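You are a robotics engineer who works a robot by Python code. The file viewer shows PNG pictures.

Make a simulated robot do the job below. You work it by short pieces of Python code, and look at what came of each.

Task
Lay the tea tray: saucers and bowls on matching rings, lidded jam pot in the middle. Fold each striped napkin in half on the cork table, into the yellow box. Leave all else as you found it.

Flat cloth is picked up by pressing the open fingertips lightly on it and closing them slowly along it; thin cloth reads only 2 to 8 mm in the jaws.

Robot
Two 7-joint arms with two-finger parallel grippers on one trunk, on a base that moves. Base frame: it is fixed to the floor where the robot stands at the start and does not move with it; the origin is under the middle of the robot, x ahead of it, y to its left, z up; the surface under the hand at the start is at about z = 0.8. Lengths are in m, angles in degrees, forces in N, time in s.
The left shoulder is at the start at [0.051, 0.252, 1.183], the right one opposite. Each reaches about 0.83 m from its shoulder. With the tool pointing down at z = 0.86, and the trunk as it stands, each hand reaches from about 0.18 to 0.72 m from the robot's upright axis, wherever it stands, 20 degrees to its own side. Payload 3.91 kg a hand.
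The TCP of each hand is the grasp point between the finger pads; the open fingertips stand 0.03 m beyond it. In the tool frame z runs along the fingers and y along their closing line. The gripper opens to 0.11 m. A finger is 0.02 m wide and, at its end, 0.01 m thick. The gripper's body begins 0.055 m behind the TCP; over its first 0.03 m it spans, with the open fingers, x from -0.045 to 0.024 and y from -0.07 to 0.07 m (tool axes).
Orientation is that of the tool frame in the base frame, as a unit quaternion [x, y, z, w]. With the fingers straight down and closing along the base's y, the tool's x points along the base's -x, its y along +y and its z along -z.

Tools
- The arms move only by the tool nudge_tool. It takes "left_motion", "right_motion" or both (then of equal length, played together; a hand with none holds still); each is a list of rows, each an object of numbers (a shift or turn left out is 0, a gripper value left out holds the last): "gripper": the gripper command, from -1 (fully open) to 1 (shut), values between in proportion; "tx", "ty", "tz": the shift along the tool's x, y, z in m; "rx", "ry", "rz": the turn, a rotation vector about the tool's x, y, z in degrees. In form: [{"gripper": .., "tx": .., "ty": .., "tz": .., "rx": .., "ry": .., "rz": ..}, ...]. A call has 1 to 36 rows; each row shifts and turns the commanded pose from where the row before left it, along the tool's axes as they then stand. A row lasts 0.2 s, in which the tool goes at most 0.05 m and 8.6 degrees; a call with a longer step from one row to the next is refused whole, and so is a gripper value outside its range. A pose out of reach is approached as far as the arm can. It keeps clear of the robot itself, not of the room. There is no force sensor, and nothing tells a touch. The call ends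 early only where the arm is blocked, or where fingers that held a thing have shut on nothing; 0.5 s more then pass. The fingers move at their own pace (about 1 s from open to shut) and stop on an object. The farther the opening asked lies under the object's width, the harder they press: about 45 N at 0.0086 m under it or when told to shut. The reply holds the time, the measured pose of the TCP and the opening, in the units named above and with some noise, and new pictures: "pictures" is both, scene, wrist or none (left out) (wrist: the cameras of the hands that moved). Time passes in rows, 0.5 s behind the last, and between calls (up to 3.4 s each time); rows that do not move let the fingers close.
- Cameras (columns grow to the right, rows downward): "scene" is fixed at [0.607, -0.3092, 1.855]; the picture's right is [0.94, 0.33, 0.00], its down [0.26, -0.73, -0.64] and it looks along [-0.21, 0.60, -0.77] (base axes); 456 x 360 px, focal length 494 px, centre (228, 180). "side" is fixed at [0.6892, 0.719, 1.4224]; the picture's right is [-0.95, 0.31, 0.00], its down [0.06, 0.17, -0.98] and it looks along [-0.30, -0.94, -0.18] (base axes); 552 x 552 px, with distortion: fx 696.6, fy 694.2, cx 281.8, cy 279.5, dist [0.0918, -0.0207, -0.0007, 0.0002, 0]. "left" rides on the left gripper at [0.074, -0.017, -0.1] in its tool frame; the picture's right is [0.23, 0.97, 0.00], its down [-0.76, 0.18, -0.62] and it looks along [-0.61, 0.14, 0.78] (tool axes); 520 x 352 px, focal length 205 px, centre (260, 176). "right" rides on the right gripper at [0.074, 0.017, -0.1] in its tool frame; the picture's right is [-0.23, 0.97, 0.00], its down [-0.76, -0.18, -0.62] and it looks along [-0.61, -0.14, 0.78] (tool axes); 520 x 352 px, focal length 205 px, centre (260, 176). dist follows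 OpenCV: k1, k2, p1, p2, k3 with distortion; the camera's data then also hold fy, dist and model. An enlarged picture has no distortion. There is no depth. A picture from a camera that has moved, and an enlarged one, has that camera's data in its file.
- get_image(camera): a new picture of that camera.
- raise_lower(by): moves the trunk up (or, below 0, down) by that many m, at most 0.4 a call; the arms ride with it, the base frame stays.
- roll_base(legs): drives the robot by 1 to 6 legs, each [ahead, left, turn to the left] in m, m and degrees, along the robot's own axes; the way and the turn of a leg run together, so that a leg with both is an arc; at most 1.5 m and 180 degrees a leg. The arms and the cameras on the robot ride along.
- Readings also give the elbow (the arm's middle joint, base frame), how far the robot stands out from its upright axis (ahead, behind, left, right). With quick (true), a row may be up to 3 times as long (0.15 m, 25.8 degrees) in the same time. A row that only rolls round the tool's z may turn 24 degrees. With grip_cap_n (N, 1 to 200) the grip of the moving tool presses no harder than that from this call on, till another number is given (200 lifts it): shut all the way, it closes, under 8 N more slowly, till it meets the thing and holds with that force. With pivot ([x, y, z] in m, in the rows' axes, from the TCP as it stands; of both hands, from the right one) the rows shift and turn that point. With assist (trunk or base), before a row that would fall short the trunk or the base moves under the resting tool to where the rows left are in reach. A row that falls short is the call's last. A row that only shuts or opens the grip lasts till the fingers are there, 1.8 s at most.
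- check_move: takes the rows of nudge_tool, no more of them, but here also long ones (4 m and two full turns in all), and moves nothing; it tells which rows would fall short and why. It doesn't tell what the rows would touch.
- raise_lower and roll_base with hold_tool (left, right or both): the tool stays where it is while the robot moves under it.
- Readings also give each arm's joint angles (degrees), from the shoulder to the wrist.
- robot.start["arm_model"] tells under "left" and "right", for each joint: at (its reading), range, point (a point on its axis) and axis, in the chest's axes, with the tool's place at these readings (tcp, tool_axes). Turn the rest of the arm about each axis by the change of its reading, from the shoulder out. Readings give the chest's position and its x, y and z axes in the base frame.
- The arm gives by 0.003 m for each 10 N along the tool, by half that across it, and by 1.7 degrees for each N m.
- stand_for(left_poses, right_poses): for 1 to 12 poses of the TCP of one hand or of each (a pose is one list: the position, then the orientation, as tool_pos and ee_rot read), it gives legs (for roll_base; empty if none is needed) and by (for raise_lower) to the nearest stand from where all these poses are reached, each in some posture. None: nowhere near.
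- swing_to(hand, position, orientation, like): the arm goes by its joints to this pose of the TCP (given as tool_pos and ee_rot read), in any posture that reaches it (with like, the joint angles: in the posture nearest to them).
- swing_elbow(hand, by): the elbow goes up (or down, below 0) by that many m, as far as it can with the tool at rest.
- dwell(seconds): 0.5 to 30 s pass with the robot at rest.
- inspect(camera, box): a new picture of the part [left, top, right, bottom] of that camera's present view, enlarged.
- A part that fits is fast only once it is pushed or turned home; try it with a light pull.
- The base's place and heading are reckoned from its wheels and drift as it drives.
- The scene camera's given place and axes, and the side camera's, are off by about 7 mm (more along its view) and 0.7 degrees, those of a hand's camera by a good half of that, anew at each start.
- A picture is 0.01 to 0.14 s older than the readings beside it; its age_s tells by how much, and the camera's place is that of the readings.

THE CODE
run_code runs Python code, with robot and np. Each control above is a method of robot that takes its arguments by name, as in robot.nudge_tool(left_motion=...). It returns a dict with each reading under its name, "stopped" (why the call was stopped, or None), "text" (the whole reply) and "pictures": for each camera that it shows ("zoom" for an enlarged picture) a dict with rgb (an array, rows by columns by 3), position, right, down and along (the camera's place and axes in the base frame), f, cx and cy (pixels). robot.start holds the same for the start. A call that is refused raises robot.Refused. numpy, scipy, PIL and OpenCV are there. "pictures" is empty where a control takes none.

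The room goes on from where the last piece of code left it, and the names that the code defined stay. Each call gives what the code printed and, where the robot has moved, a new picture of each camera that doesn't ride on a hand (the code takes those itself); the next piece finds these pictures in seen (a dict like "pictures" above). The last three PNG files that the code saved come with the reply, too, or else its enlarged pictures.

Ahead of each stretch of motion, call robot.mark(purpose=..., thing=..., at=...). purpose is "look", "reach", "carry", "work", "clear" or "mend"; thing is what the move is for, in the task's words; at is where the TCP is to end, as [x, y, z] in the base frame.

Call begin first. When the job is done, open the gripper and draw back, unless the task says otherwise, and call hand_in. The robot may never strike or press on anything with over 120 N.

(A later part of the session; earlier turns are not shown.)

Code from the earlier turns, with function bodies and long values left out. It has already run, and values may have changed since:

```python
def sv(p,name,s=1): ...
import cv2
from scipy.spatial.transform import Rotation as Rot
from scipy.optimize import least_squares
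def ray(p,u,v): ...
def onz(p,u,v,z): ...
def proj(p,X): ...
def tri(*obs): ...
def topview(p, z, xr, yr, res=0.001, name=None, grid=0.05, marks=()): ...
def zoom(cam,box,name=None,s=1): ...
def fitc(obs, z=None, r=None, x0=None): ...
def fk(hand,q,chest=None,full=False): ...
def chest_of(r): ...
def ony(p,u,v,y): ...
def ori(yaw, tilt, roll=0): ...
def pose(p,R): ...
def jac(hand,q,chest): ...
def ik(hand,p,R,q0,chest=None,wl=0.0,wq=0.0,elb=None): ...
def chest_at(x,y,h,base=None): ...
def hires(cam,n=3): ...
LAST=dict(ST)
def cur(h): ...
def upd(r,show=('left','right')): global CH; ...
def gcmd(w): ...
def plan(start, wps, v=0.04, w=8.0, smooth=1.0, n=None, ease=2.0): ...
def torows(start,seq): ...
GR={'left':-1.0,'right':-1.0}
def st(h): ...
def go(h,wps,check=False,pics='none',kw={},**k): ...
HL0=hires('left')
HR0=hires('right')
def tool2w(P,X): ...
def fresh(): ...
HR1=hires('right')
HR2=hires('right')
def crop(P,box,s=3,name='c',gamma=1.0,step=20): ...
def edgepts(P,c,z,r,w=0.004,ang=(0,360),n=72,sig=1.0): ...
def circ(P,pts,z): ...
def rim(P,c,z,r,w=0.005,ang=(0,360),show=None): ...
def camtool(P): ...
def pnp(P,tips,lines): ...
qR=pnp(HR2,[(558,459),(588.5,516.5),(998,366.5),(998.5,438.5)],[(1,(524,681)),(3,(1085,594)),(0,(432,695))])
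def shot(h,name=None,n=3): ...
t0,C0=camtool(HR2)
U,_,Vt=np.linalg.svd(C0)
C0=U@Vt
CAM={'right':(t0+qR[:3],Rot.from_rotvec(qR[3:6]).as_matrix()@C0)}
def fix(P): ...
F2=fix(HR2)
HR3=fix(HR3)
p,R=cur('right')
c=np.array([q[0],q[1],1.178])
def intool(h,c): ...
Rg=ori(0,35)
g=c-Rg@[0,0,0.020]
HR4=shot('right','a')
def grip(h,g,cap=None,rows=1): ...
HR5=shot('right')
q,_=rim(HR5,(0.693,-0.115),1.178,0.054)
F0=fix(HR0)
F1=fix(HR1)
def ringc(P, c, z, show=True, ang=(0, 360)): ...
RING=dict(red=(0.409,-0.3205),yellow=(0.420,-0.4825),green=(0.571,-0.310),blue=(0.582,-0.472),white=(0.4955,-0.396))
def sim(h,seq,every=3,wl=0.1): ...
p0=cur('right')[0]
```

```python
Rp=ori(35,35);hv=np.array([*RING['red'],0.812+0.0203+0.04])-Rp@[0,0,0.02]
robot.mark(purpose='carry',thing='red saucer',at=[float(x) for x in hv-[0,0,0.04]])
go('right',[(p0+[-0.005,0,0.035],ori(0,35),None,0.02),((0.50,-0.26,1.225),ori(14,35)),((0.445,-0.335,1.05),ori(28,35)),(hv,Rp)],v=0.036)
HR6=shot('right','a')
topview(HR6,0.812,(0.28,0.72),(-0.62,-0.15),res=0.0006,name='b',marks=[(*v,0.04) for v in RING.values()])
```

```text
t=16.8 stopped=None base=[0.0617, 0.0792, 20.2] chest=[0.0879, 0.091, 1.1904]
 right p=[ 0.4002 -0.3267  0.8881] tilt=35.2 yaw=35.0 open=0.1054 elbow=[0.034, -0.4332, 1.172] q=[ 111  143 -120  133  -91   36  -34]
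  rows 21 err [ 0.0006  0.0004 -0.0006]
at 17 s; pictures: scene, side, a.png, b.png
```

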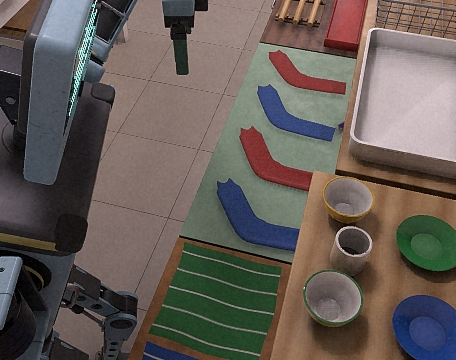

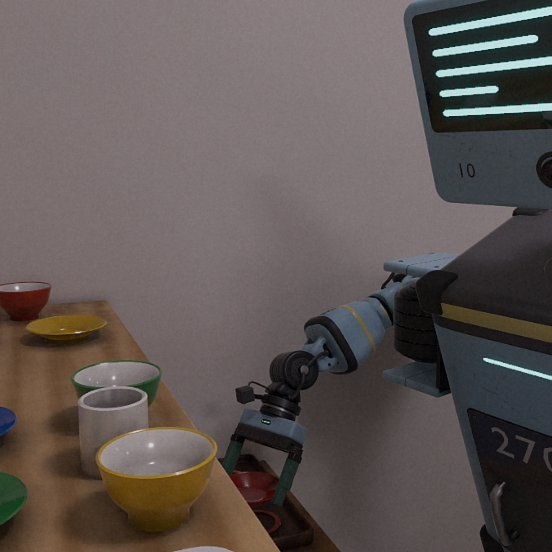

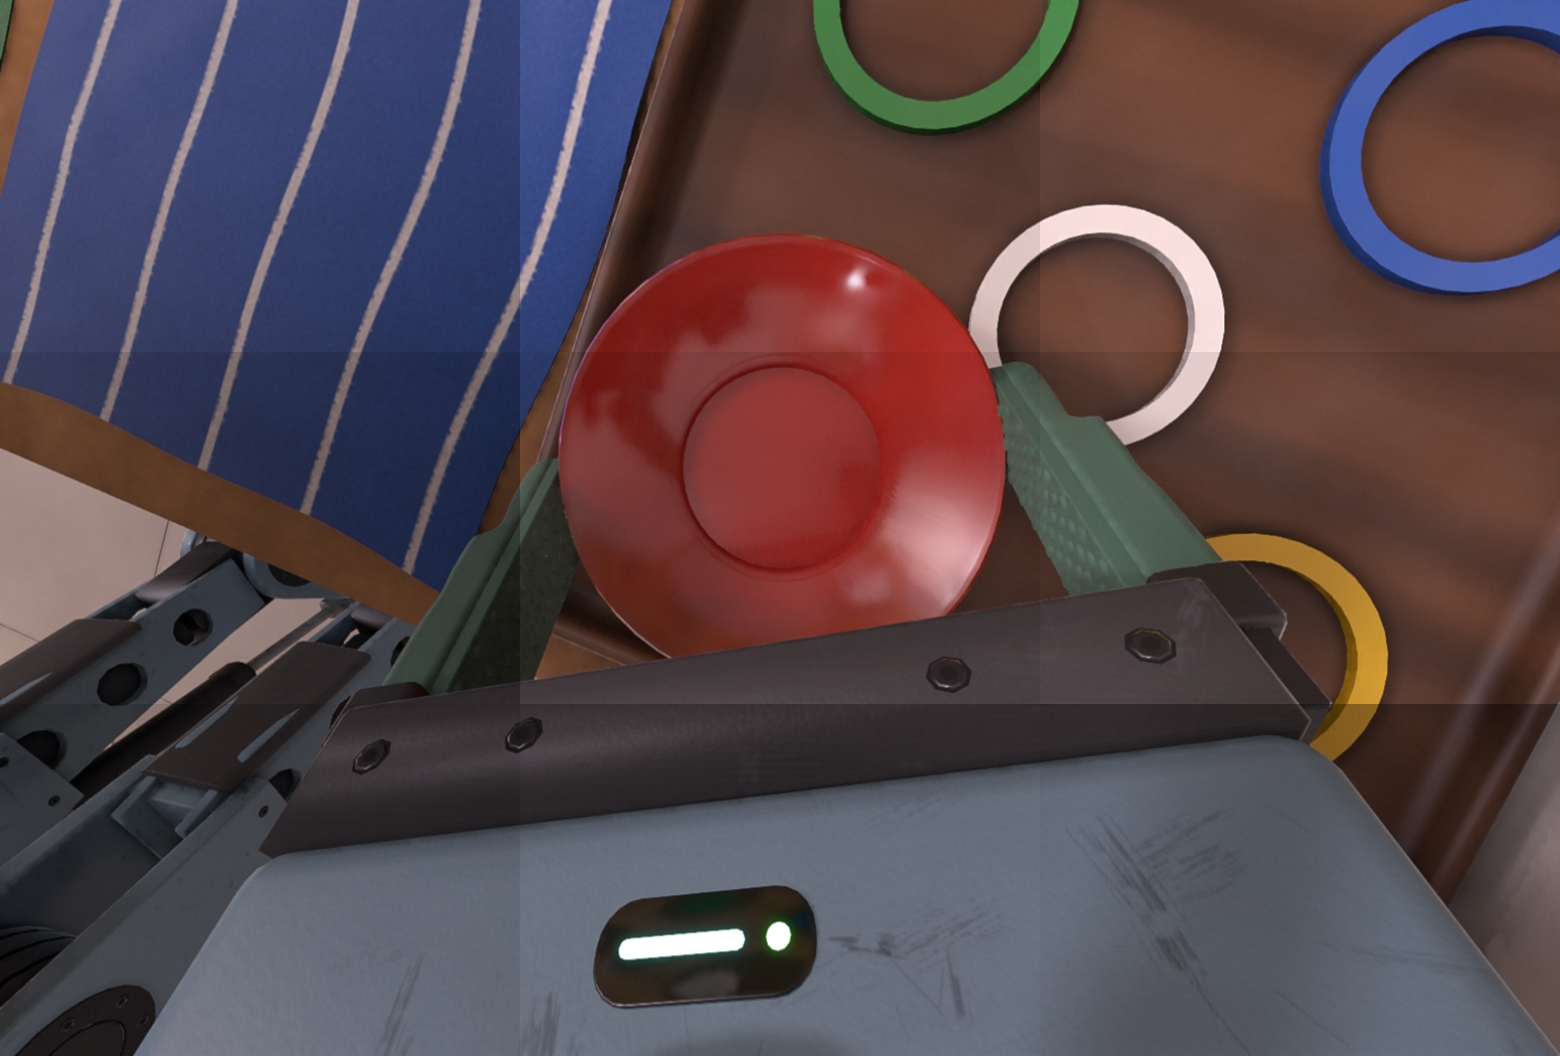

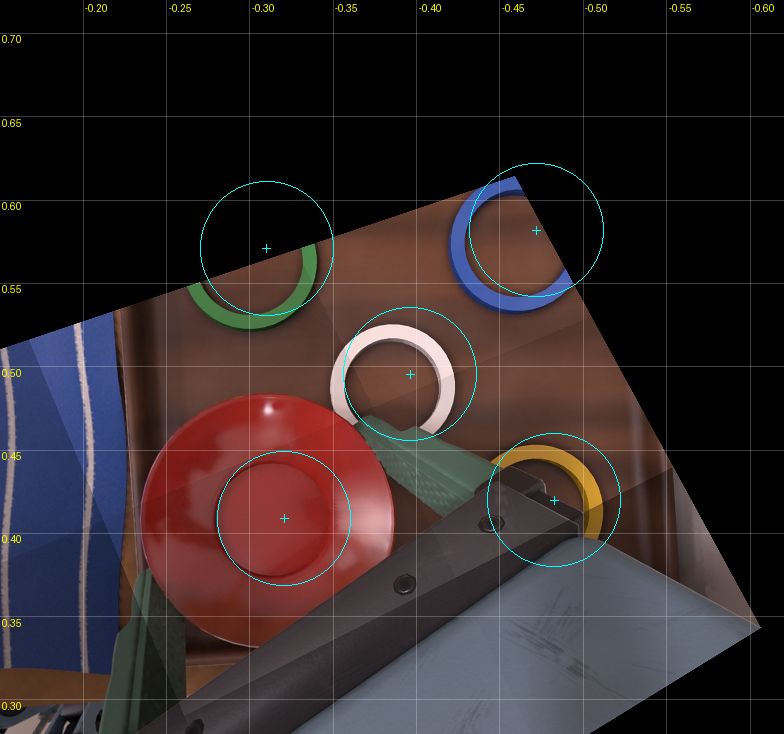

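```python
def gmask(P,X=None):
    # pixels hidden by the right gripper (hi-res coordinates), with margin
    m=np.zeros(P['rgb'].shape[:2],np.uint8)
    for poly in ([(120,1056),(250,850),(300,740),(340,680),(455,530),(520,450),(570,450),(600,520),(540,670),(1070,588),(985,440),(985,355),(1050,350),(1125,405),(1255,550),(1320,610),(1365,700),(1560,1020),(1560,1056)],):
        cv2.fillPoly(m,[np.array(poly,np.int32)],1)
    return m
def ringfit(P,c,z,ri=0.0325,ro=0.0405,mask=None,w=0.003,fixr=False,bottom=False):
    c=np.array(c,float);cam=np.array(P['position'])[:2]
    for it,ww in enumerate((w,0.002,0.0015)):
        X=[];K=[]
        for k,r in enumerate((ri,ro)):
            for u,v in edgepts(P,c,z,r,ww,n=90):
                if mask is not None and mask[int(v),int(u)]: continue
                x=onz(P,u,v,z)[:2];n=(x-c)/np.linalg.norm(x-c);d=(cam-x);s=n@d/(P['position'][2]-z)
                if (k==1 and s<0.1) or (k==0 and s>-0.1): X.append(x);K.append(k)
        X=np.array(X);K=np.array(K)
        f=lambda q:np.concatenate([np.hypot(*(X-q[:2]).T)-np.where(K==1,q[3],q[2]),[(q[3]-q[2]-0.008)*3],[(q[3]-ro)*(30 if fixr else 0)]])
        s=least_squares(f,[*c,ri,ro],loss='cauchy',f_scale=0.0003);c=s.x[:2]
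        if not fixr: ri,ro=s.x[2:]
    return s.x,len(X),round(float(np.median(np.abs(s.fun))),5)
RR=dict(red=(0.0325,0.0405),yellow=(0.0325,0.0405),green=(0.0325,0.0405),blue=(0.0325,0.0405),white=(0.0295,0.0375))
M=gmask(HR6);M2=M.copy();cv2.circle(M2,(783,460),235,1,-1)
for P,nm in((F0,'F0'),(F1,'F1')):
    out={k:ringfit(P,RING[k],0.812,*RR[k],mask=M) for k in RING}
    for k in out: print(nm,k,out[k])
    d=lambda a,b:np.linalg.norm(out[a][0][:2]-out[b][0][:2])
    print(d('red','yellow'),d('red','green'),d('green','blue'),d('yellow','blue'),d('red','blue'),d('green','yellow'))
out6={k:ringfit(HR6,np.array(RING[k])+[-0.008,0.011],0.812,*RR[k],mask=M2) for k in RING if k!='red'}
for k in out6: print(k,out6[k])
out=out6;print(d('green','blue'),d('yellow','blue'),d('green','yellow'),d('white','blue'),d('white','green'),d('white','yellow'))
zoom('side',[200,430,320,552],'a',2)
```

```text
F0 red (array([ 0.4092, -0.3213,  0.032 ,  0.0406]), 100, 0.0001)
F0 yellow (array([ 0.4203, -0.4835,  0.0319,  0.0409]), 98, 0.00022)
F0 green (array([ 0.5709, -0.3109,  0.0319,  0.0407]), 99, 0.00015)
F0 blue (array([ 0.5824, -0.4734,  0.0318,  0.0408]), 24, 0.0002)
F0 white (array([ 0.4957, -0.3971,  0.0288,  0.0379]), 76, 0.00017)
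0.16264320595207726 0.16197204420683886 0.1628296031515235 0.16242373614851957 0.23048915161394803 0.22903540894010752
F1 red (array([ 0.4104, -0.3197,  0.032 ,  0.0406]), 98, 0.00015)
F1 yellow (array([ 0.4208, -0.4818,  0.0321,  0.0407]), 83, 0.00016)
F1 green (array([ 0.5721, -0.3103,  0.0321,  0.0407]), 98, 0.00018)
F1 blue (array([ 0.583 , -0.4729,  0.0322,  0.0406]), 96, 0.00022)
F1 white (array([ 0.4966, -0.3961,  0.0289,  0.0378]), 96, 0.00019)
0.16241615074530844 0.16198500762223877 0.16292809737373068 0.16237978495939404 0.2307451422022776 0.2286638870344164
yellow (array([ 0.4132, -0.4713,  0.0323,  0.0403]), 30, 5e-05)
green (array([ 0.5634, -0.2994,  0.0321,  0.0404]), 52, 4e-05)
blue (array([ 0.5743, -0.4606,  0.0321,  0.0405]), 55, 5e-05)
white (array([ 0.4882, -0.3853,  0.029 ,  0.0375]), 73, 4e-05)
0.1615643052653267 0.1614898775153262 0.2283161809104805 0.11432736614510432 0.11419366380923689 0.11412254050460623
at 17 s; pictures: a.png
```

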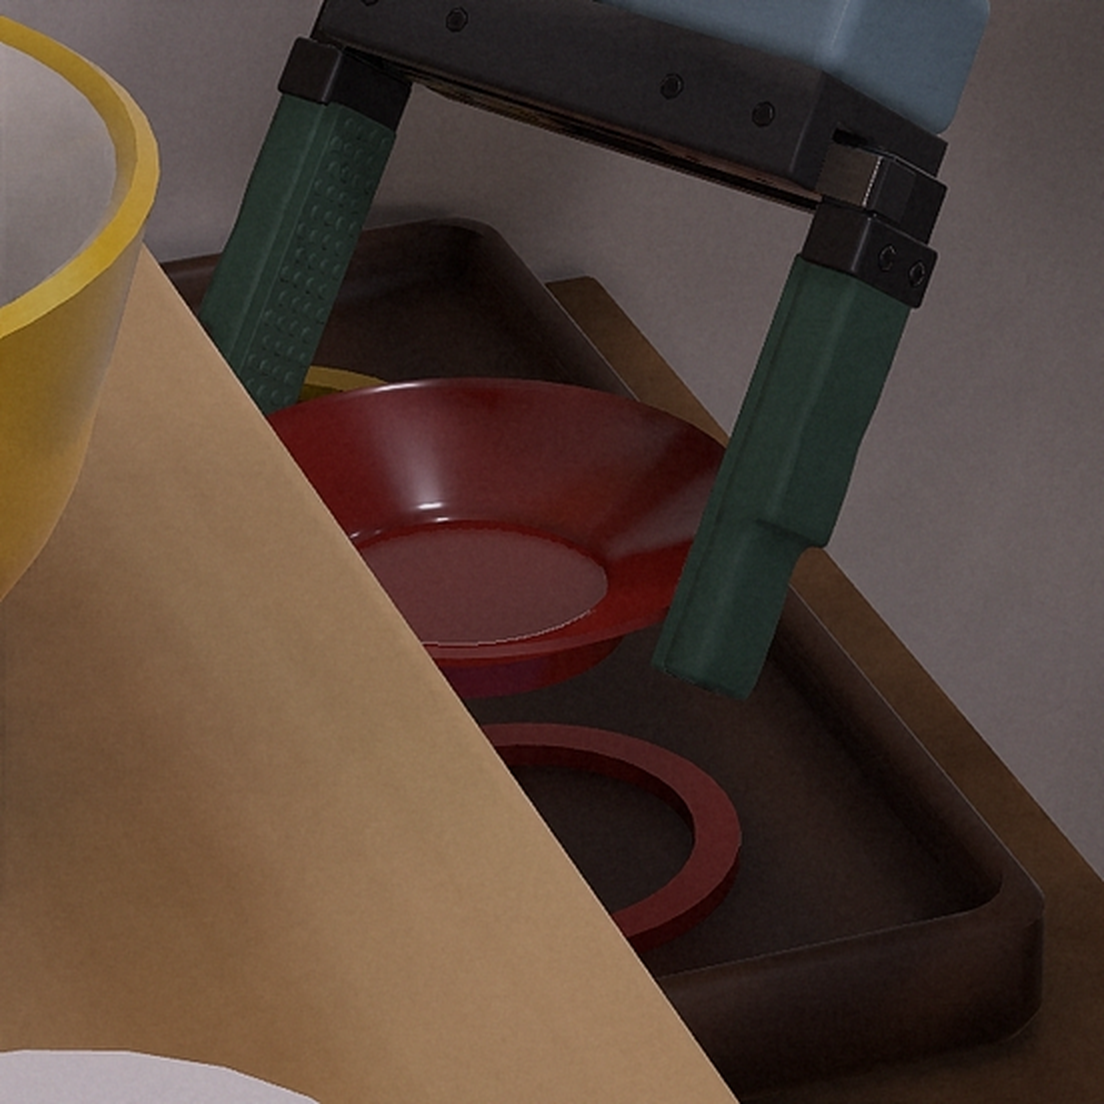

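```python
ZF=0.806
RING=dict(red=(0.4022,-0.3100),yellow=(0.4133,-0.4726),green=(0.5647,-0.2993),blue=(0.5757,-0.4618),white=(0.4889,-0.3859))
q,_=rim(HR6,(cur('right')[0]+cur('right')[1]@[0,0,0.02])[:2],(cur('right')[0]+cur('right')[1]@[0.0006,-0.0004,0.0201])[2],0.054)
Rp=ori(35,34.8);off=np.array([0.0006,-0.0004,0.0201])
g=np.array([*RING['red'],ZF+0.0203])-Rp@off;print(g)
robot.mark(purpose='carry',thing='red saucer',at=[float(x) for x in g])
go('right',[(g+[0,0,0.012],Rp,None,0.014),(g,Rp,None,0.005)],ease=1.6)
HR7=shot('right','a');zoom('side',[200,430,320,552],'b',2)
cz=(cur('right')[0]+cur('right')[1]@off);print(cz);rim(HR7,cz[:2],cz[2],0.054)
for z in (0.808,0.810,0.812): print(z,ringfit(HR7,RING['white'],z,*RR['white'],mask=M2))
```

```text
rim [ 0.41   -0.3188  0.0541] z 0.872023406454324 inl 62/72 e 0.00014
[ 0.3926 -0.3172  0.8425]
t=18.4 stopped=None base=[0.0617, 0.0792, 20.2] chest=[0.0876, 0.0913, 1.1907]
 right p=[ 0.3931 -0.3177  0.8446] tilt=34.7 yaw=35.5 open=0.1054 elbow=[0.0911, -0.4559, 1.2099] q=[  99  132 -128  131  -99   16  -26]
  rows 7 err [ 0.0005 -0.0005  0.0021]
[ 0.4026 -0.3105  0.8284]
rim [ 0.4027 -0.3102  0.0541] z 0.8284096417189648 inl 62/72 e 0.00012
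0.808 (array([ 0.4903, -0.387 ,  0.0297,  0.0383]), 104, 5e-05)
0.81 (array([ 0.4893, -0.3864,  0.0294,  0.0379]), 103, 5e-05)
0.812 (array([ 0.4884, -0.3857,  0.029 ,  0.0374]), 104, 5e-05)
at 18 s; pictures: scene, side, a.png, b.png
```

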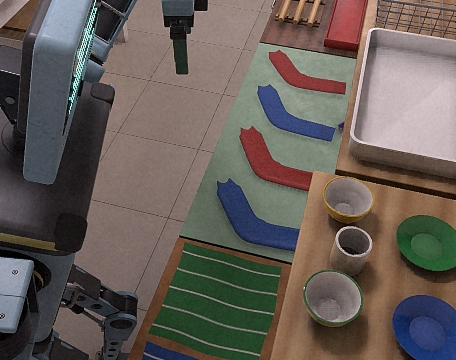

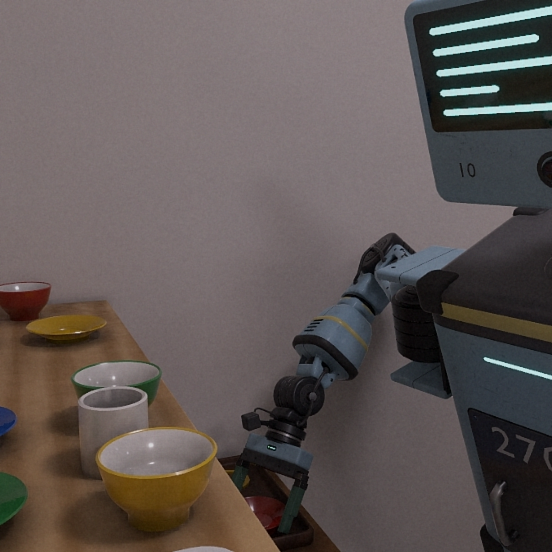

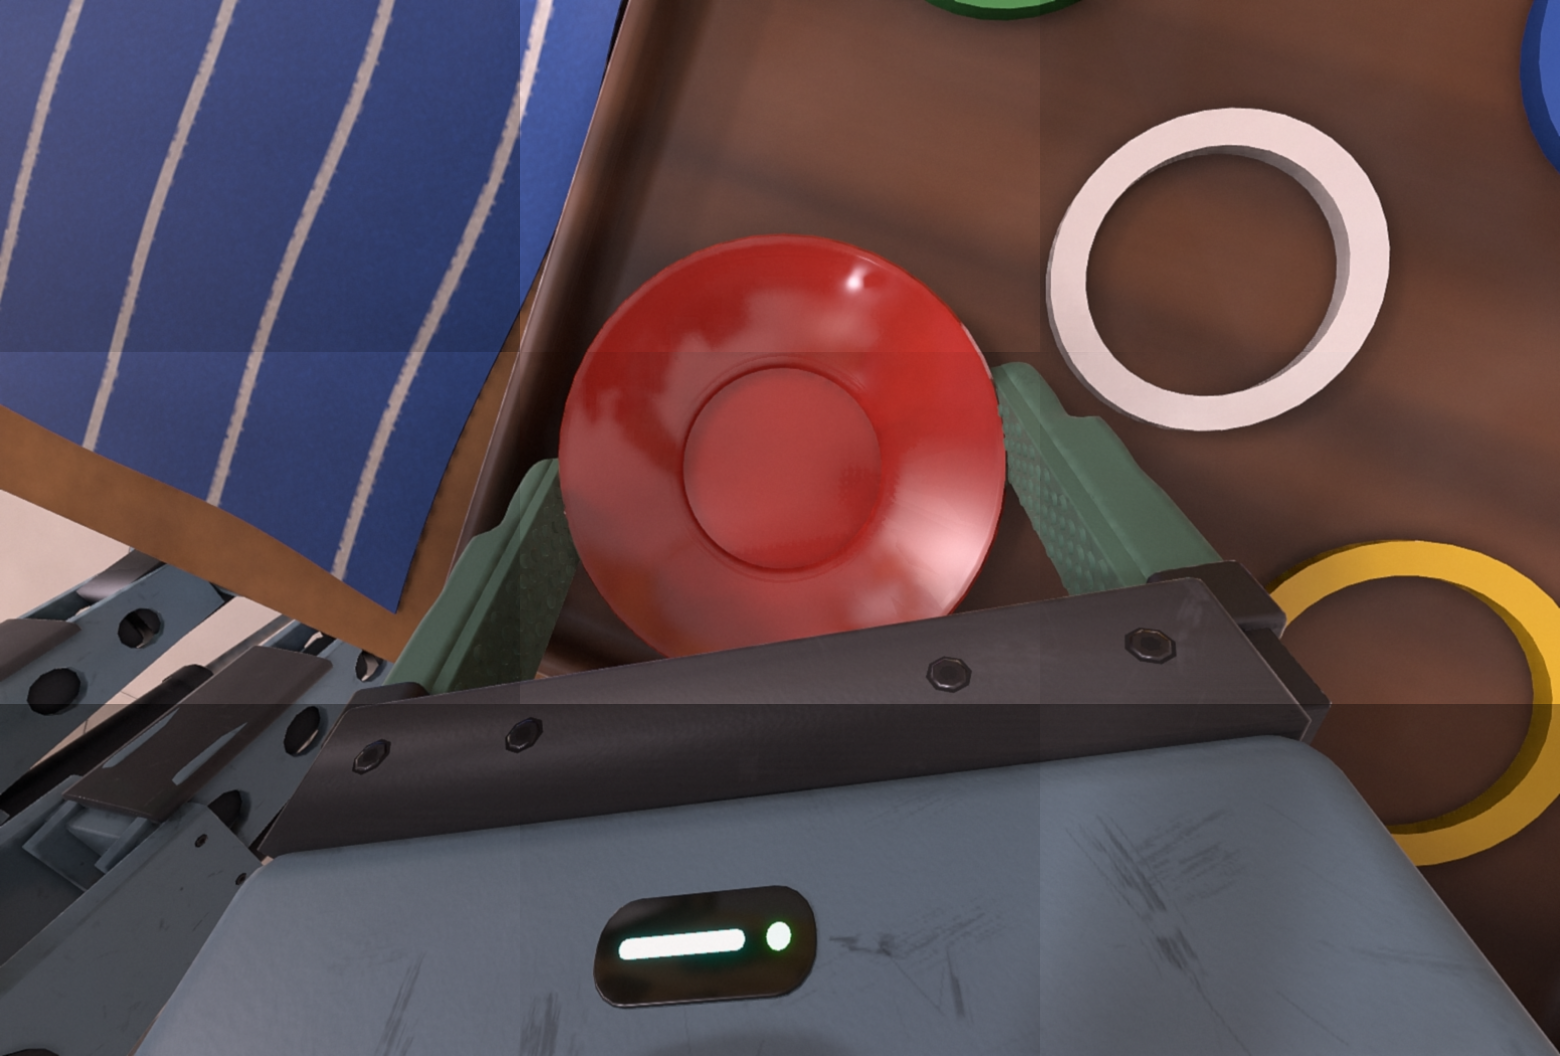

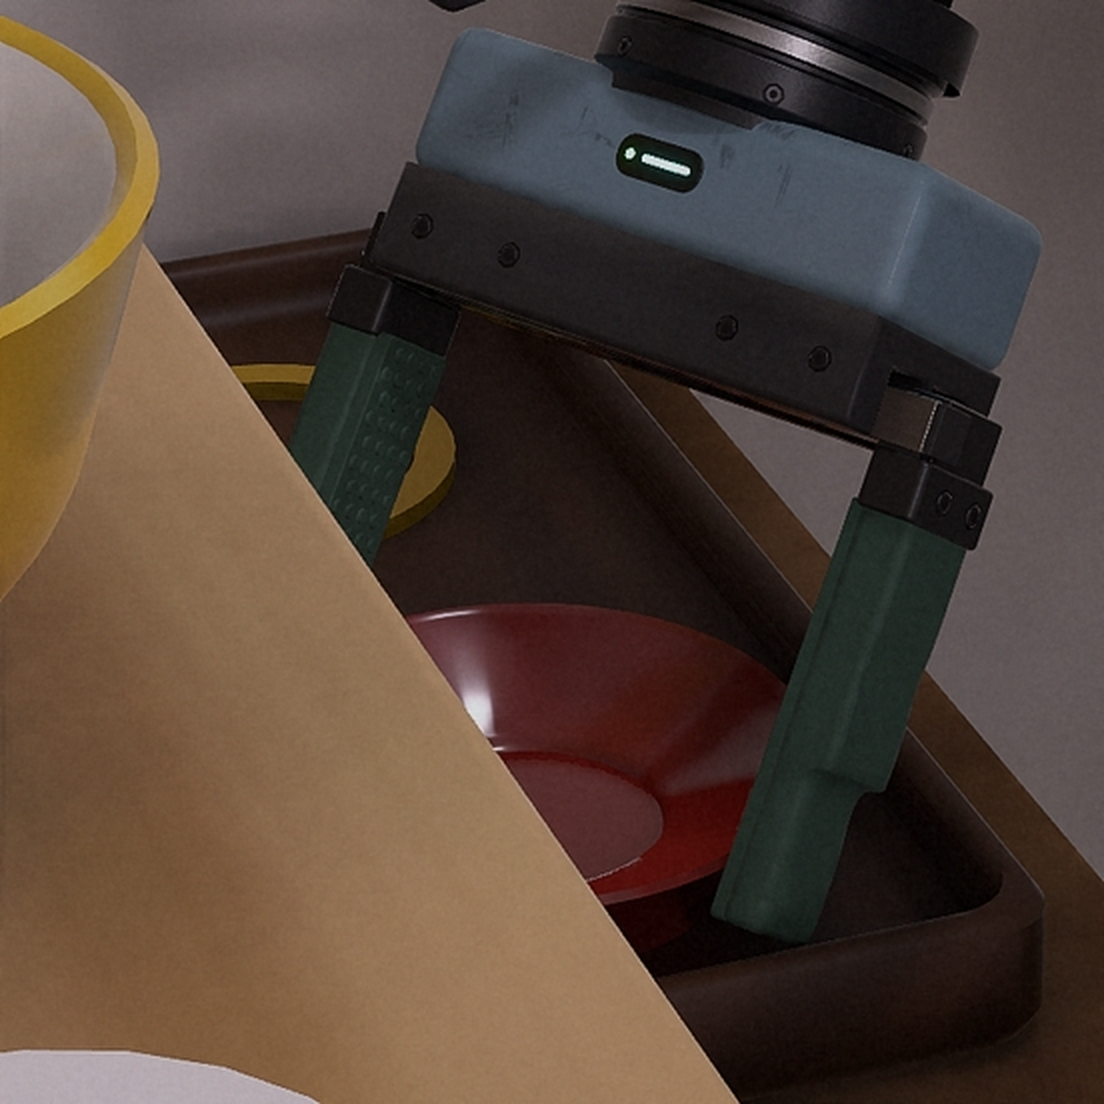

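```python
for P in (F2,HR3): rim(P,(0.684,-0.296),1.178,0.054,w=0.006)
robot.mark(purpose='clear',thing='red saucer',at=[0.39,-0.32,0.89])
p,R=cur('right')
r=upd(robot.nudge_tool(right_motion=[dict(gripper=-1.0)],pictures='none'),('right',));GR['right']=-1.0
SC=dict(yellow=(0.6835,-0.2975))
Rg=ori(0,28)
def pre_saucer(c,R,z=1.178):
    g=np.array([c[0],c[1],z])-R@[0,0,0.0215];h=np.array([R[0,2],R[1,2],0]);h/=np.linalg.norm(h)
    return g,h,g-0.022*h+[0,0,0.028]
g,h,pre=pre_saucer(SC['yellow'],Rg)
p,R=cur('right')
wps=[(p+[0,0,0.035],R,None,0.015),((0.445,-0.335,1.05),ori(25,32)),((0.51,-0.32,1.235),ori(10,30)),(pre+[-0.03,0,0.025],Rg),(pre,Rg,None,0.02)]
seq=go('right',wps,check=True);sim('right',seq)
```

```text
rim [ 0.6839 -0.2952  0.0541] z 1.178 inl 65/72 e 0.00009
rim [ 0.6835 -0.295   0.0544] z 1.178 inl 41/41 e 0.00008
t=18.9 stopped=None base=[0.0617, 0.0792, 20.2] chest=[0.0877, 0.0913, 1.1906]
 right p=[ 0.3921 -0.3179  0.8431] tilt=34.8 yaw=35.5 open=0.1099 elbow=[0.0909, -0.4559, 1.209] q=[  99  132 -128  130 -100   16  -26]
19 rows: every row is in reach
0 [ 0.3921 -0.3179  0.8451] [  98  131 -127  131  -99   15  -25] 0.0 0.0 [ 0.0945 -0.457   1.215 ]
3 [ 0.3989 -0.3201  0.9003] [  89  136 -113  136  -89   18  -28] 0.0 0.0 [ 0.0841 -0.4466  1.2567]
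6 [ 0.4333 -0.3312  1.0118] [ 85 143 -86 139 -74  34 -19] 0.0 0.0 [ 0.0639 -0.4261  1.2964]
9 [ 0.4705 -0.3291  1.1227] [ 82 142 -60 134 -64  50  -3] 0.0 0.0 [ 0.0767 -0.4221  1.318 ]
12 [ 0.5124 -0.3196  1.2292] [ 72 136 -34 121 -59  66  12] 0.0 0.0 [ 0.1259 -0.4219  1.3482]
15 [ 0.6185 -0.2986  1.2473] [ 43 129 -13 105 -63  66  25] 0.0 0.0 [ 0.2385 -0.4     1.3865]
18 [ 0.6514 -0.2975  1.225 ] [ 35 126  -9 101 -67  65  27] 0.0 0.0 [ 0.2718 -0.4006  1.375 ]
at 19 s; pictures: scene, side
```

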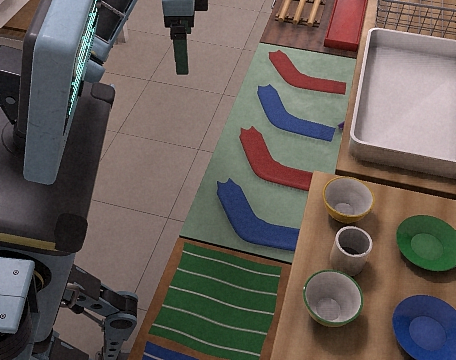

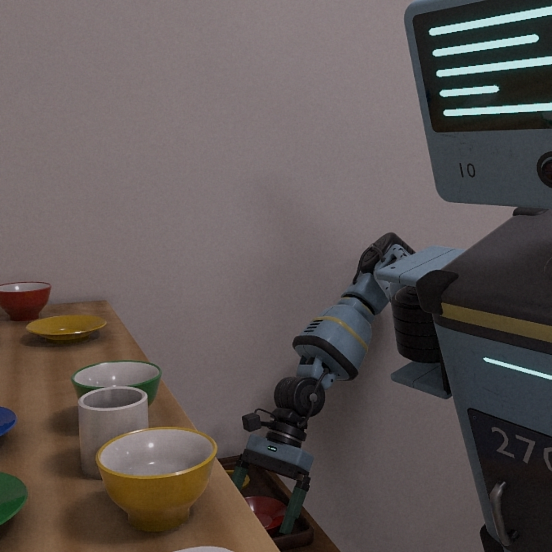

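```python
CMD={}
def st(h): return (CMD[h] if h in CMD else cur(h))+(GR[h],)
def blend(h,p,R,a):
    pm,Rm=cur(h)
    if np.linalg.norm(pm-p)>0.008:a=1.0
    CMD[h]=(p+a*(pm-p),Rot.from_rotvec(a*Rot.from_matrix(Rm@R.T).as_rotvec()).as_matrix()@R)
def go(h,wps,check=False,pics='none',kw={},a=0.5,**k):
    s=st(h);seq=plan(s,wps,**k);rows=torows(s,seq)
    if check:
        print(len(rows),'rows:',robot.check_move(**{h+'_motion':rows[:36]})['text']);return seq
    for i in range(0,len(rows),36):
        r=robot.nudge_tool(**{h+'_motion':rows[i:i+36]},pictures=pics,**kw)
        GR[h]=rows[min(i+35,len(rows)-1)]['gripper']
        upd(r,(h,))
        if r['stopped']:break
    print('  rows',len(rows),'err',cur(h)[0]-seq[-1][0])
    blend(h,seq[-1][0],seq[-1][1],1.0 if r['stopped'] else a)
    return r
SC['yellow']=(0.6837,-0.295)
g,h,pre=pre_saucer(SC['yellow'],Rg)
robot.mark(purpose='reach',thing='yellow saucer',at=[float(x) for x in g])
wps=[(p+[0,0,0.035],R,None,0.015),((0.445,-0.335,1.05),ori(25,32)),((0.51,-0.32,1.235),ori(10,30)),(pre+[-0.03,0,0.025],Rg),(pre,Rg,None,0.02)]
go('right',wps,a=1.0)
HR8=shot('right','a')
for z in (1.176,1.178,1.18): q,_=rim(HR8,SC['yellow'],z,0.054);print(intool('right',[q[0],q[1],z]))
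zoom('side',[200,430,320,552],'b',2)
```

```text
t=23.1 stopped=None base=[0.0617, 0.0792, 20.2] chest=[0.0877, 0.0913, 1.1906]
 right p=[ 0.6532 -0.2953  1.2247] tilt=27.7 yaw=0.0 open=0.1099 elbow=[0.28, -0.4089, 1.36] q=[ 35 122  -5 101 -70  68  28]
  rows 19 err [ 0.0016 -0.0003 -0.0003]
rim [ 0.683  -0.2914  0.0551] z 1.176 inl 71/72 e 0.00021
[ 0.0038 -0.0039  0.057 ]
rim [ 0.6829 -0.2916  0.0544] z 1.178 inl 72/72 e 0.00023
[ 0.0046 -0.0037  0.0551]
rim [ 0.6828 -0.2919  0.0538] z 1.18 inl 72/72 e 0.00023
[ 0.0055 -0.0034  0.0533]
at 23 s; pictures: scene, side, a.png, b.png
```

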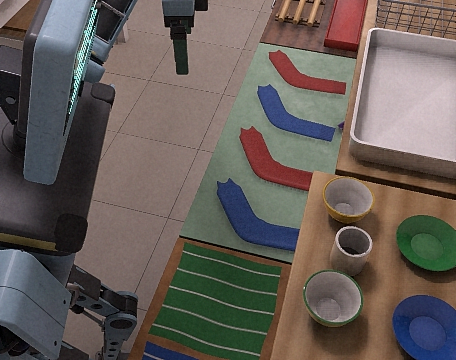

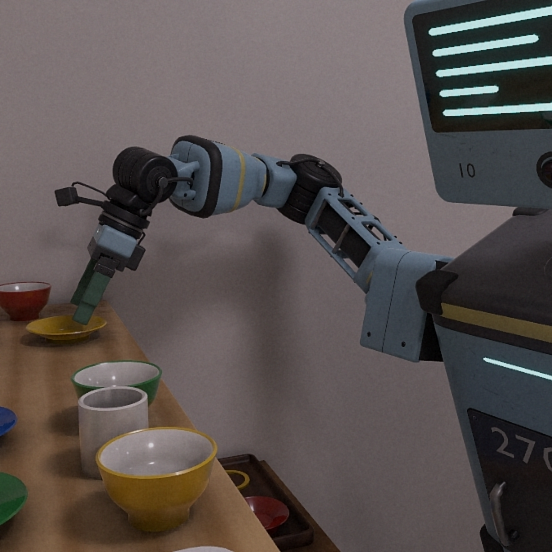

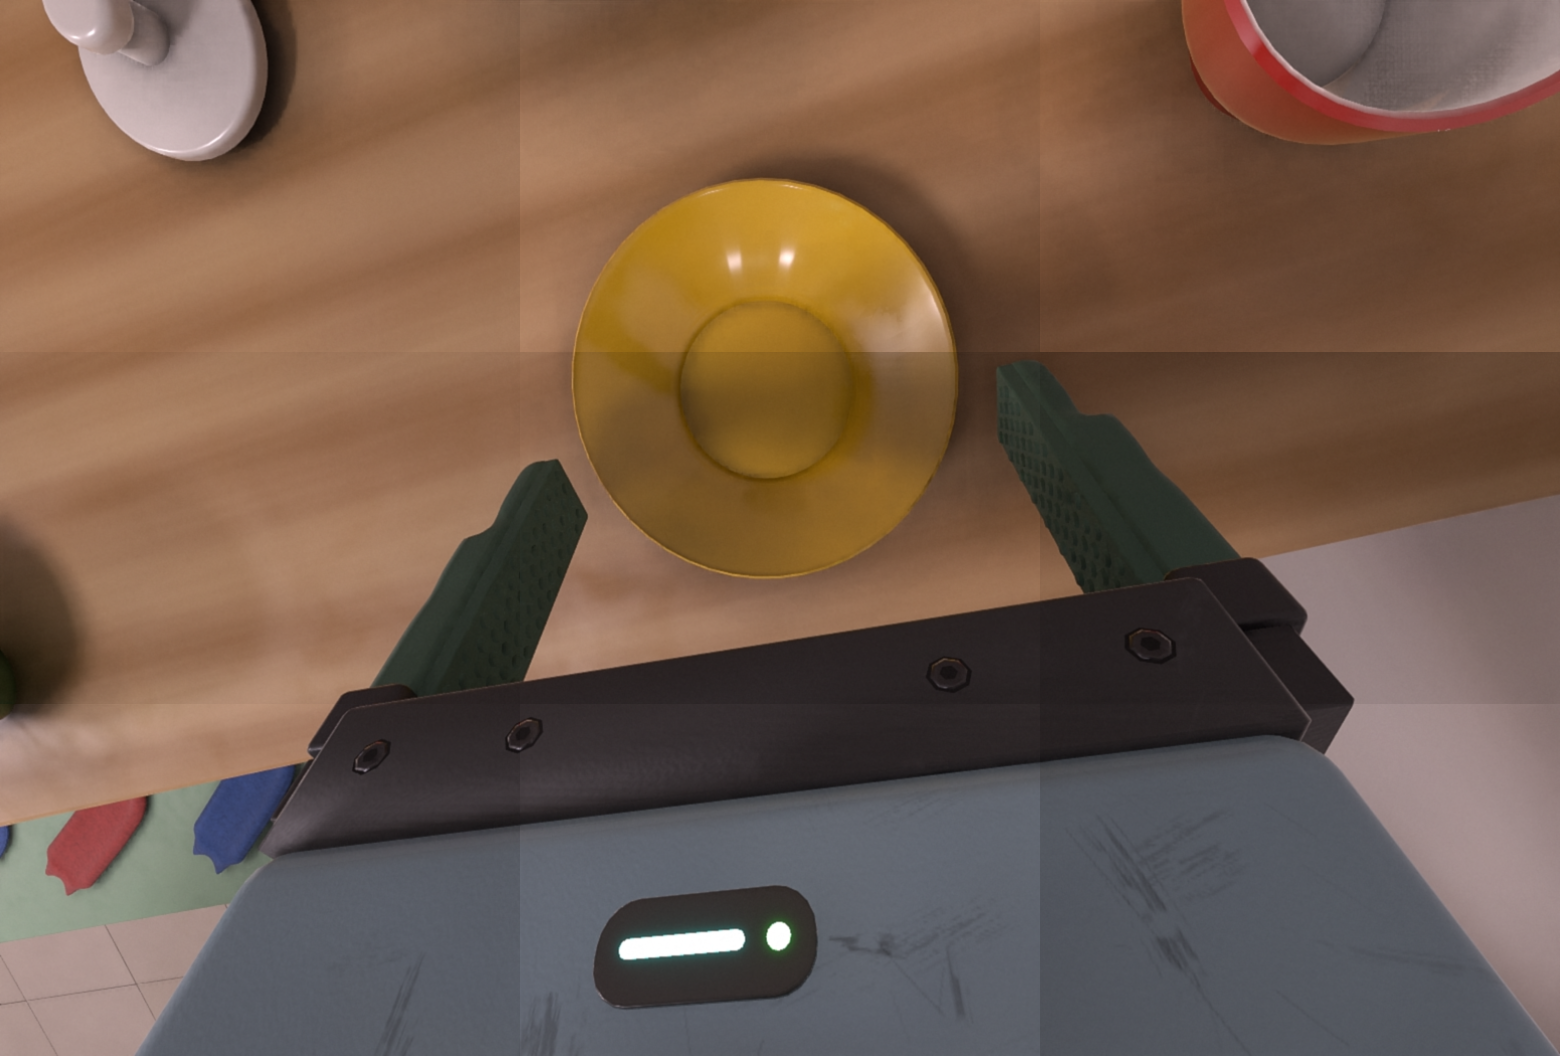

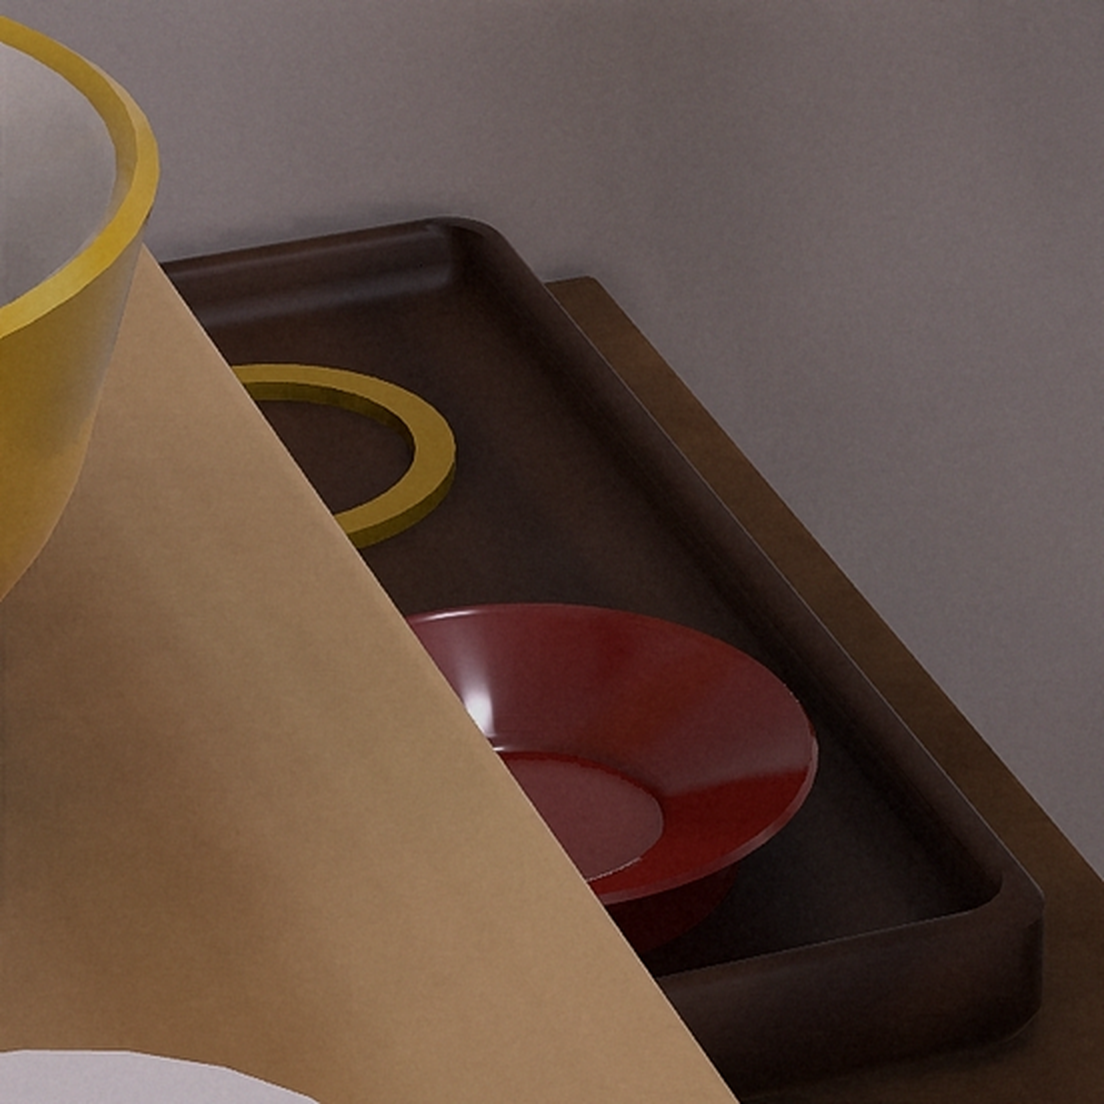

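```python
def locate(P,c,z,r,w=0.006,ang=(0,360),show=True):
    q,pts=rim(P,c,z,r,w=w,ang=ang,show=False)
    cz=P['position'][2]; z2=cz-(cz-z)*r/q[2]
    q,ok,e=circ(P,pts,z2)
    if show: print('locate',q[:2],round(z2,4),'n',len(pts),'e %.5f'%e)
    return np.array([q[0],q[1],z2])
def take_saucer(P,c,Rg):
    c=locate(P,c[:2],1.179,0.0539);g,h,pre=pre_saucer(c,Rg,c[2])
    go('right',[(g-0.022*h+[0,0,0.001],Rg,None,0.014),(g,Rg,None,0.006)],ease=1.6)
    Q=shot('right');c2=locate(Q,c[:2],c[2],0.0539);t=intool('right',c2);print('moved',c2-c,'in tool',t)
    return Q,t
Q,t=take_saucer(HR8,SC['yellow'],Rg)
if abs(t[0])<0.004 and 0.016<t[2]<0.025:
    grip('right',1.0,cap=25);Q=shot('right','a');pp,Rh=cur('right');off=intool('right',locate(Q,(pp+Rh@t)[:2],(pp+Rh@t)[2],0.0539));print(off)
    p0=cur('right')[0];Rp=ori(-30,28);hv=np.array([*RING['yellow'],0.8284+0.04])-Rp@off
    wps=[(p0+[-0.005,0,0.035],Rg,None,0.02),((0.505,-0.36,1.228),ori(-10,28)),((0.45,-0.43,1.05),ori(-22,28)),(hv,Rp)]
    seq=go('right',wps,check=True,v=0.036);sim('right',seq)
else: sv(Q,'a')
```

```text
locate [ 0.6828 -0.2918] 1.1797 n 72 e 0.00024
t=25.2 stopped=None base=[0.0617, 0.0792, 20.2] chest=[0.0878, 0.0912, 1.1905]
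 right p=[ 0.673  -0.2927  1.1983] tilt=28.1 yaw=0.0 open=0.1099 elbow=[0.297, -0.4071, 1.352] q=[ 30 120  -4 100 -73  65  30]
  rows 8 err [ 0.0003 -0.0009 -0.0004]
locate [ 0.6831 -0.2912] 1.1794 n 63 e 0.00023
moved [ 0.0003  0.0006 -0.0003] in tool [-0.     -0.0014  0.0214]
t=25.9 stopped=None base=[0.0617, 0.0792, 20.2] chest=[0.0879, 0.0912, 1.1905]
 right p=[ 0.6729 -0.2927  1.1983] tilt=28.1 yaw=0.1 open=0.1051 elbow=[0.297, -0.4071, 1.352] q=[ 30 120  -4 100 -73  65  30]
locate [ 0.6831 -0.292 ] 1.1793 n 60 e 0.00022
[ 0.0001 -0.0007  0.0215]
19 rows: every row is in reach
0 [ 0.6724 -0.2923  1.2014] [ 30 120  -3 100 -73  65  30] 0.0 0.0 [ 0.297  -0.4073  1.3524]
3 [ 0.6266 -0.3098  1.232 ] [ 44 122 -11 104 -72  71  31] 0.0 0.0 [ 0.2544 -0.4197  1.3534]
6 [ 0.5269 -0.351   1.2286] [ 70 132 -32 118 -70  73  32] 0.0 0.0 [ 0.1498 -0.4307  1.3404]
9 [ 0.4817 -0.3897  1.1526] [ 84 137 -53 128 -80  67  36] 0.0 0.0 [ 0.0948 -0.4342  1.3057]
12 [ 0.4519 -0.4273  1.0559] [ 90 140 -76 133 -96  57  42] 0.0 0.0 [ 0.0676 -0.4344  1.2774]
15 [ 0.4232 -0.4523  0.955 ] [  95  140  -99  132 -117   46   52] 0.0 0.0 [ 0.0626 -0.4402  1.2476]
18 [ 0.4042 -0.4681  0.8874] [  99  137 -114  127 -131   41   60] 0.0 0.0 [ 0.067  -0.4467  1.2201]
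at 26 s; pictures: scene, side, a.png
```

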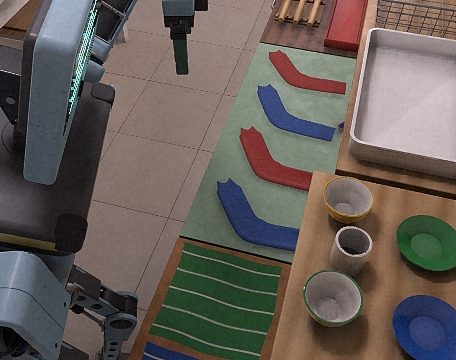

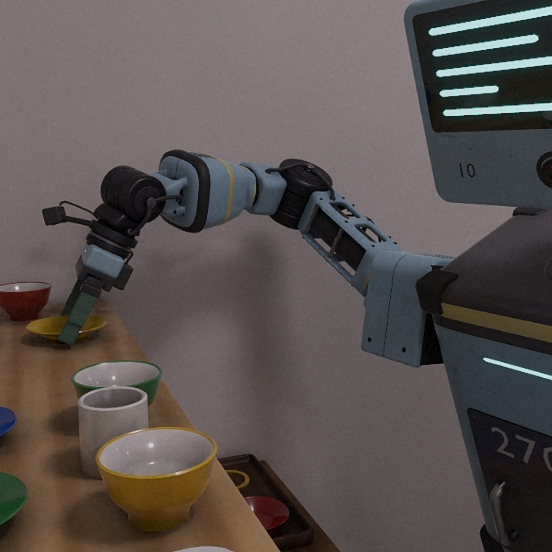

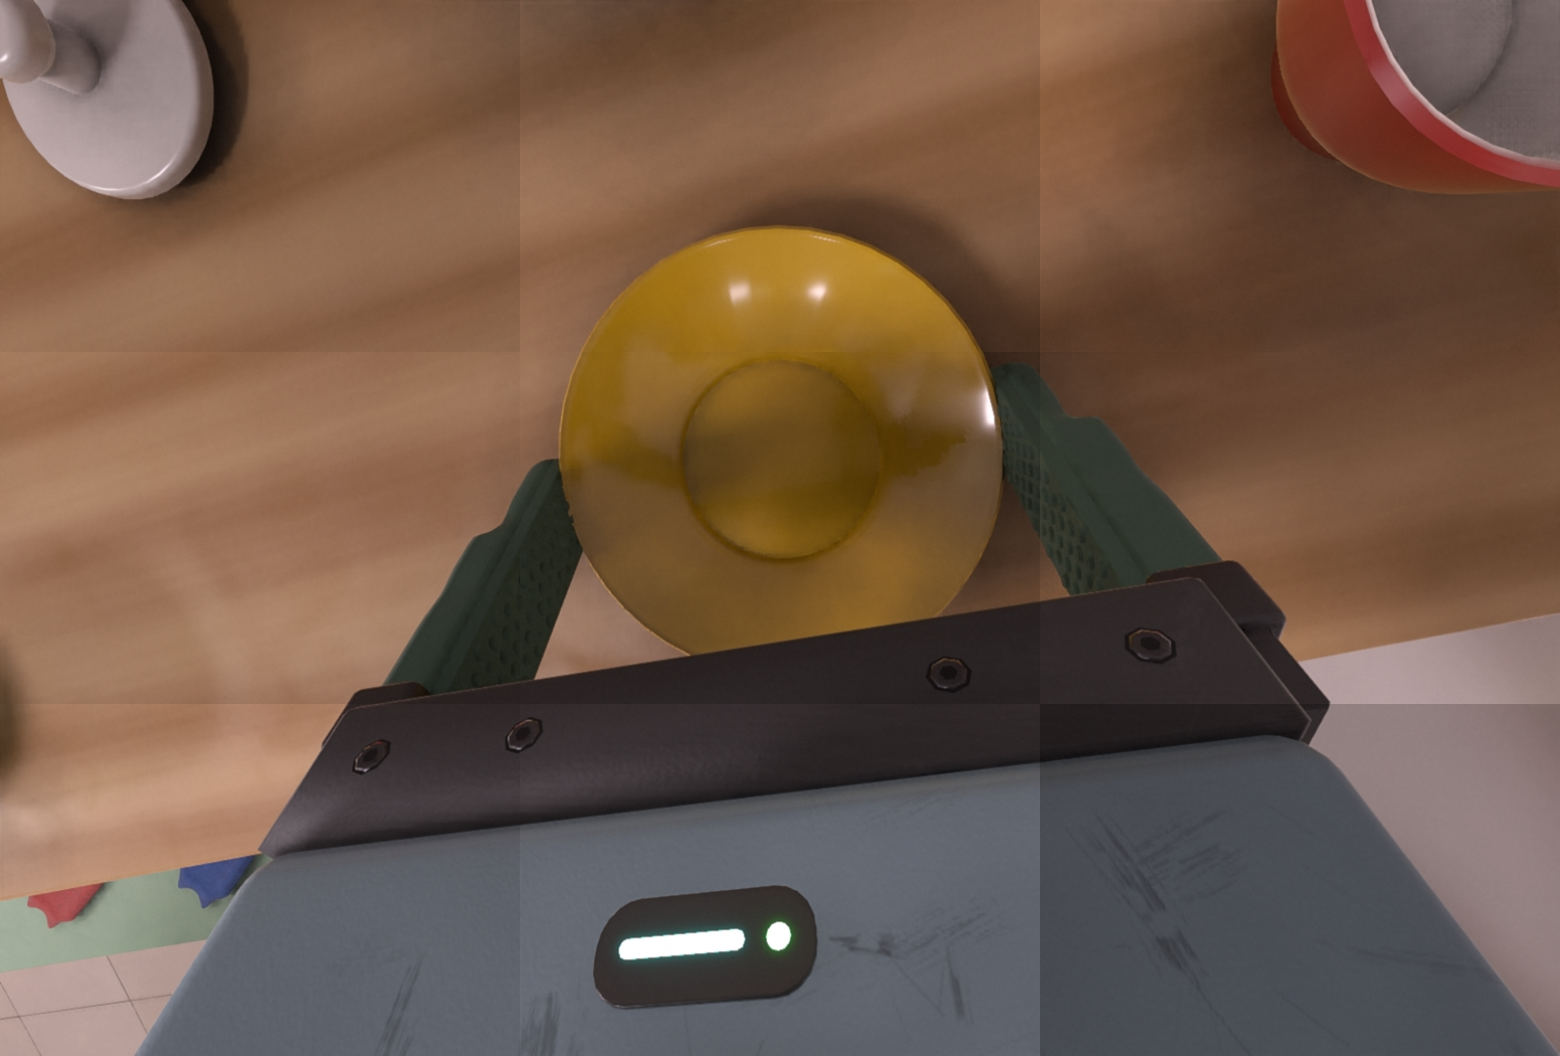

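```python
robot.mark(purpose='carry',thing='yellow saucer',at=[float(x) for x in hv-[0,0,0.04]])
go('right',wps,v=0.036)
Q=shot('right','a')
ZR=0.812;SP=0.1615
def trayfit(P,names,mask,w=0.007):
    got={}
    for k in names:
        best=None
        for d in [(0,0),(.005,0),(-.005,0),(0,.005),(0,-.005)]:
            try: x,n,e=ringfit(P,np.array(RING[k])+d,ZR,*RR[k],mask=mask)
            except Exception as ex: continue
            sc=e+abs(x[3]-RR[k][1])*0.1+abs(x[2]-RR[k][0])*0.1
            if n>=14 and (best is None or sc<best[0]): best=(sc,x,n,e)
        if best: got[k]=best[1];print(k,best[1],best[2],best[3],'d',best[1][:2]-RING[k])
    return got
RING=dict(red=(0.4022,-0.3101),yellow=(0.4132,-0.4713),green=(0.5634,-0.2994),blue=(0.5743,-0.4606),white=(0.4882,-0.3853))
got=trayfit(Q,['white','blue','green'],M2)
pp,Rh=cur('right');print(intool('right',locate(Q,(pp+Rh@off)[:2],(pp+Rh@off)[2],0.0539)))
```

```text
t=28.0 stopped=stopped in row 7 (right hand): the held thing left the tool; the commanded pose is now the measured one base=[0.0617, 0.0792, 20.2] chest=[0.0878, 0.0912, 1.1905]
 right p=[ 0.5387 -0.3455  1.2283] tilt=28.1 yaw=-8.3 open=0.0802 elbow=[0.1609, -0.428, 1.348] q=[ 67 131 -30 117 -70  72  33]
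  rows 19 err [0.1345 0.1226 0.3409]
blue [ 0.5714 -0.4664  0.0319  0.0399] 24 7e-05 d [-0.0029 -0.0058]
locate [ 0.5467 -0.3459] 1.1962 n 36 e 0.00030
[-0.0081 -0.0008  0.0321]
at 29 s; pictures: scene, side, a.png
```

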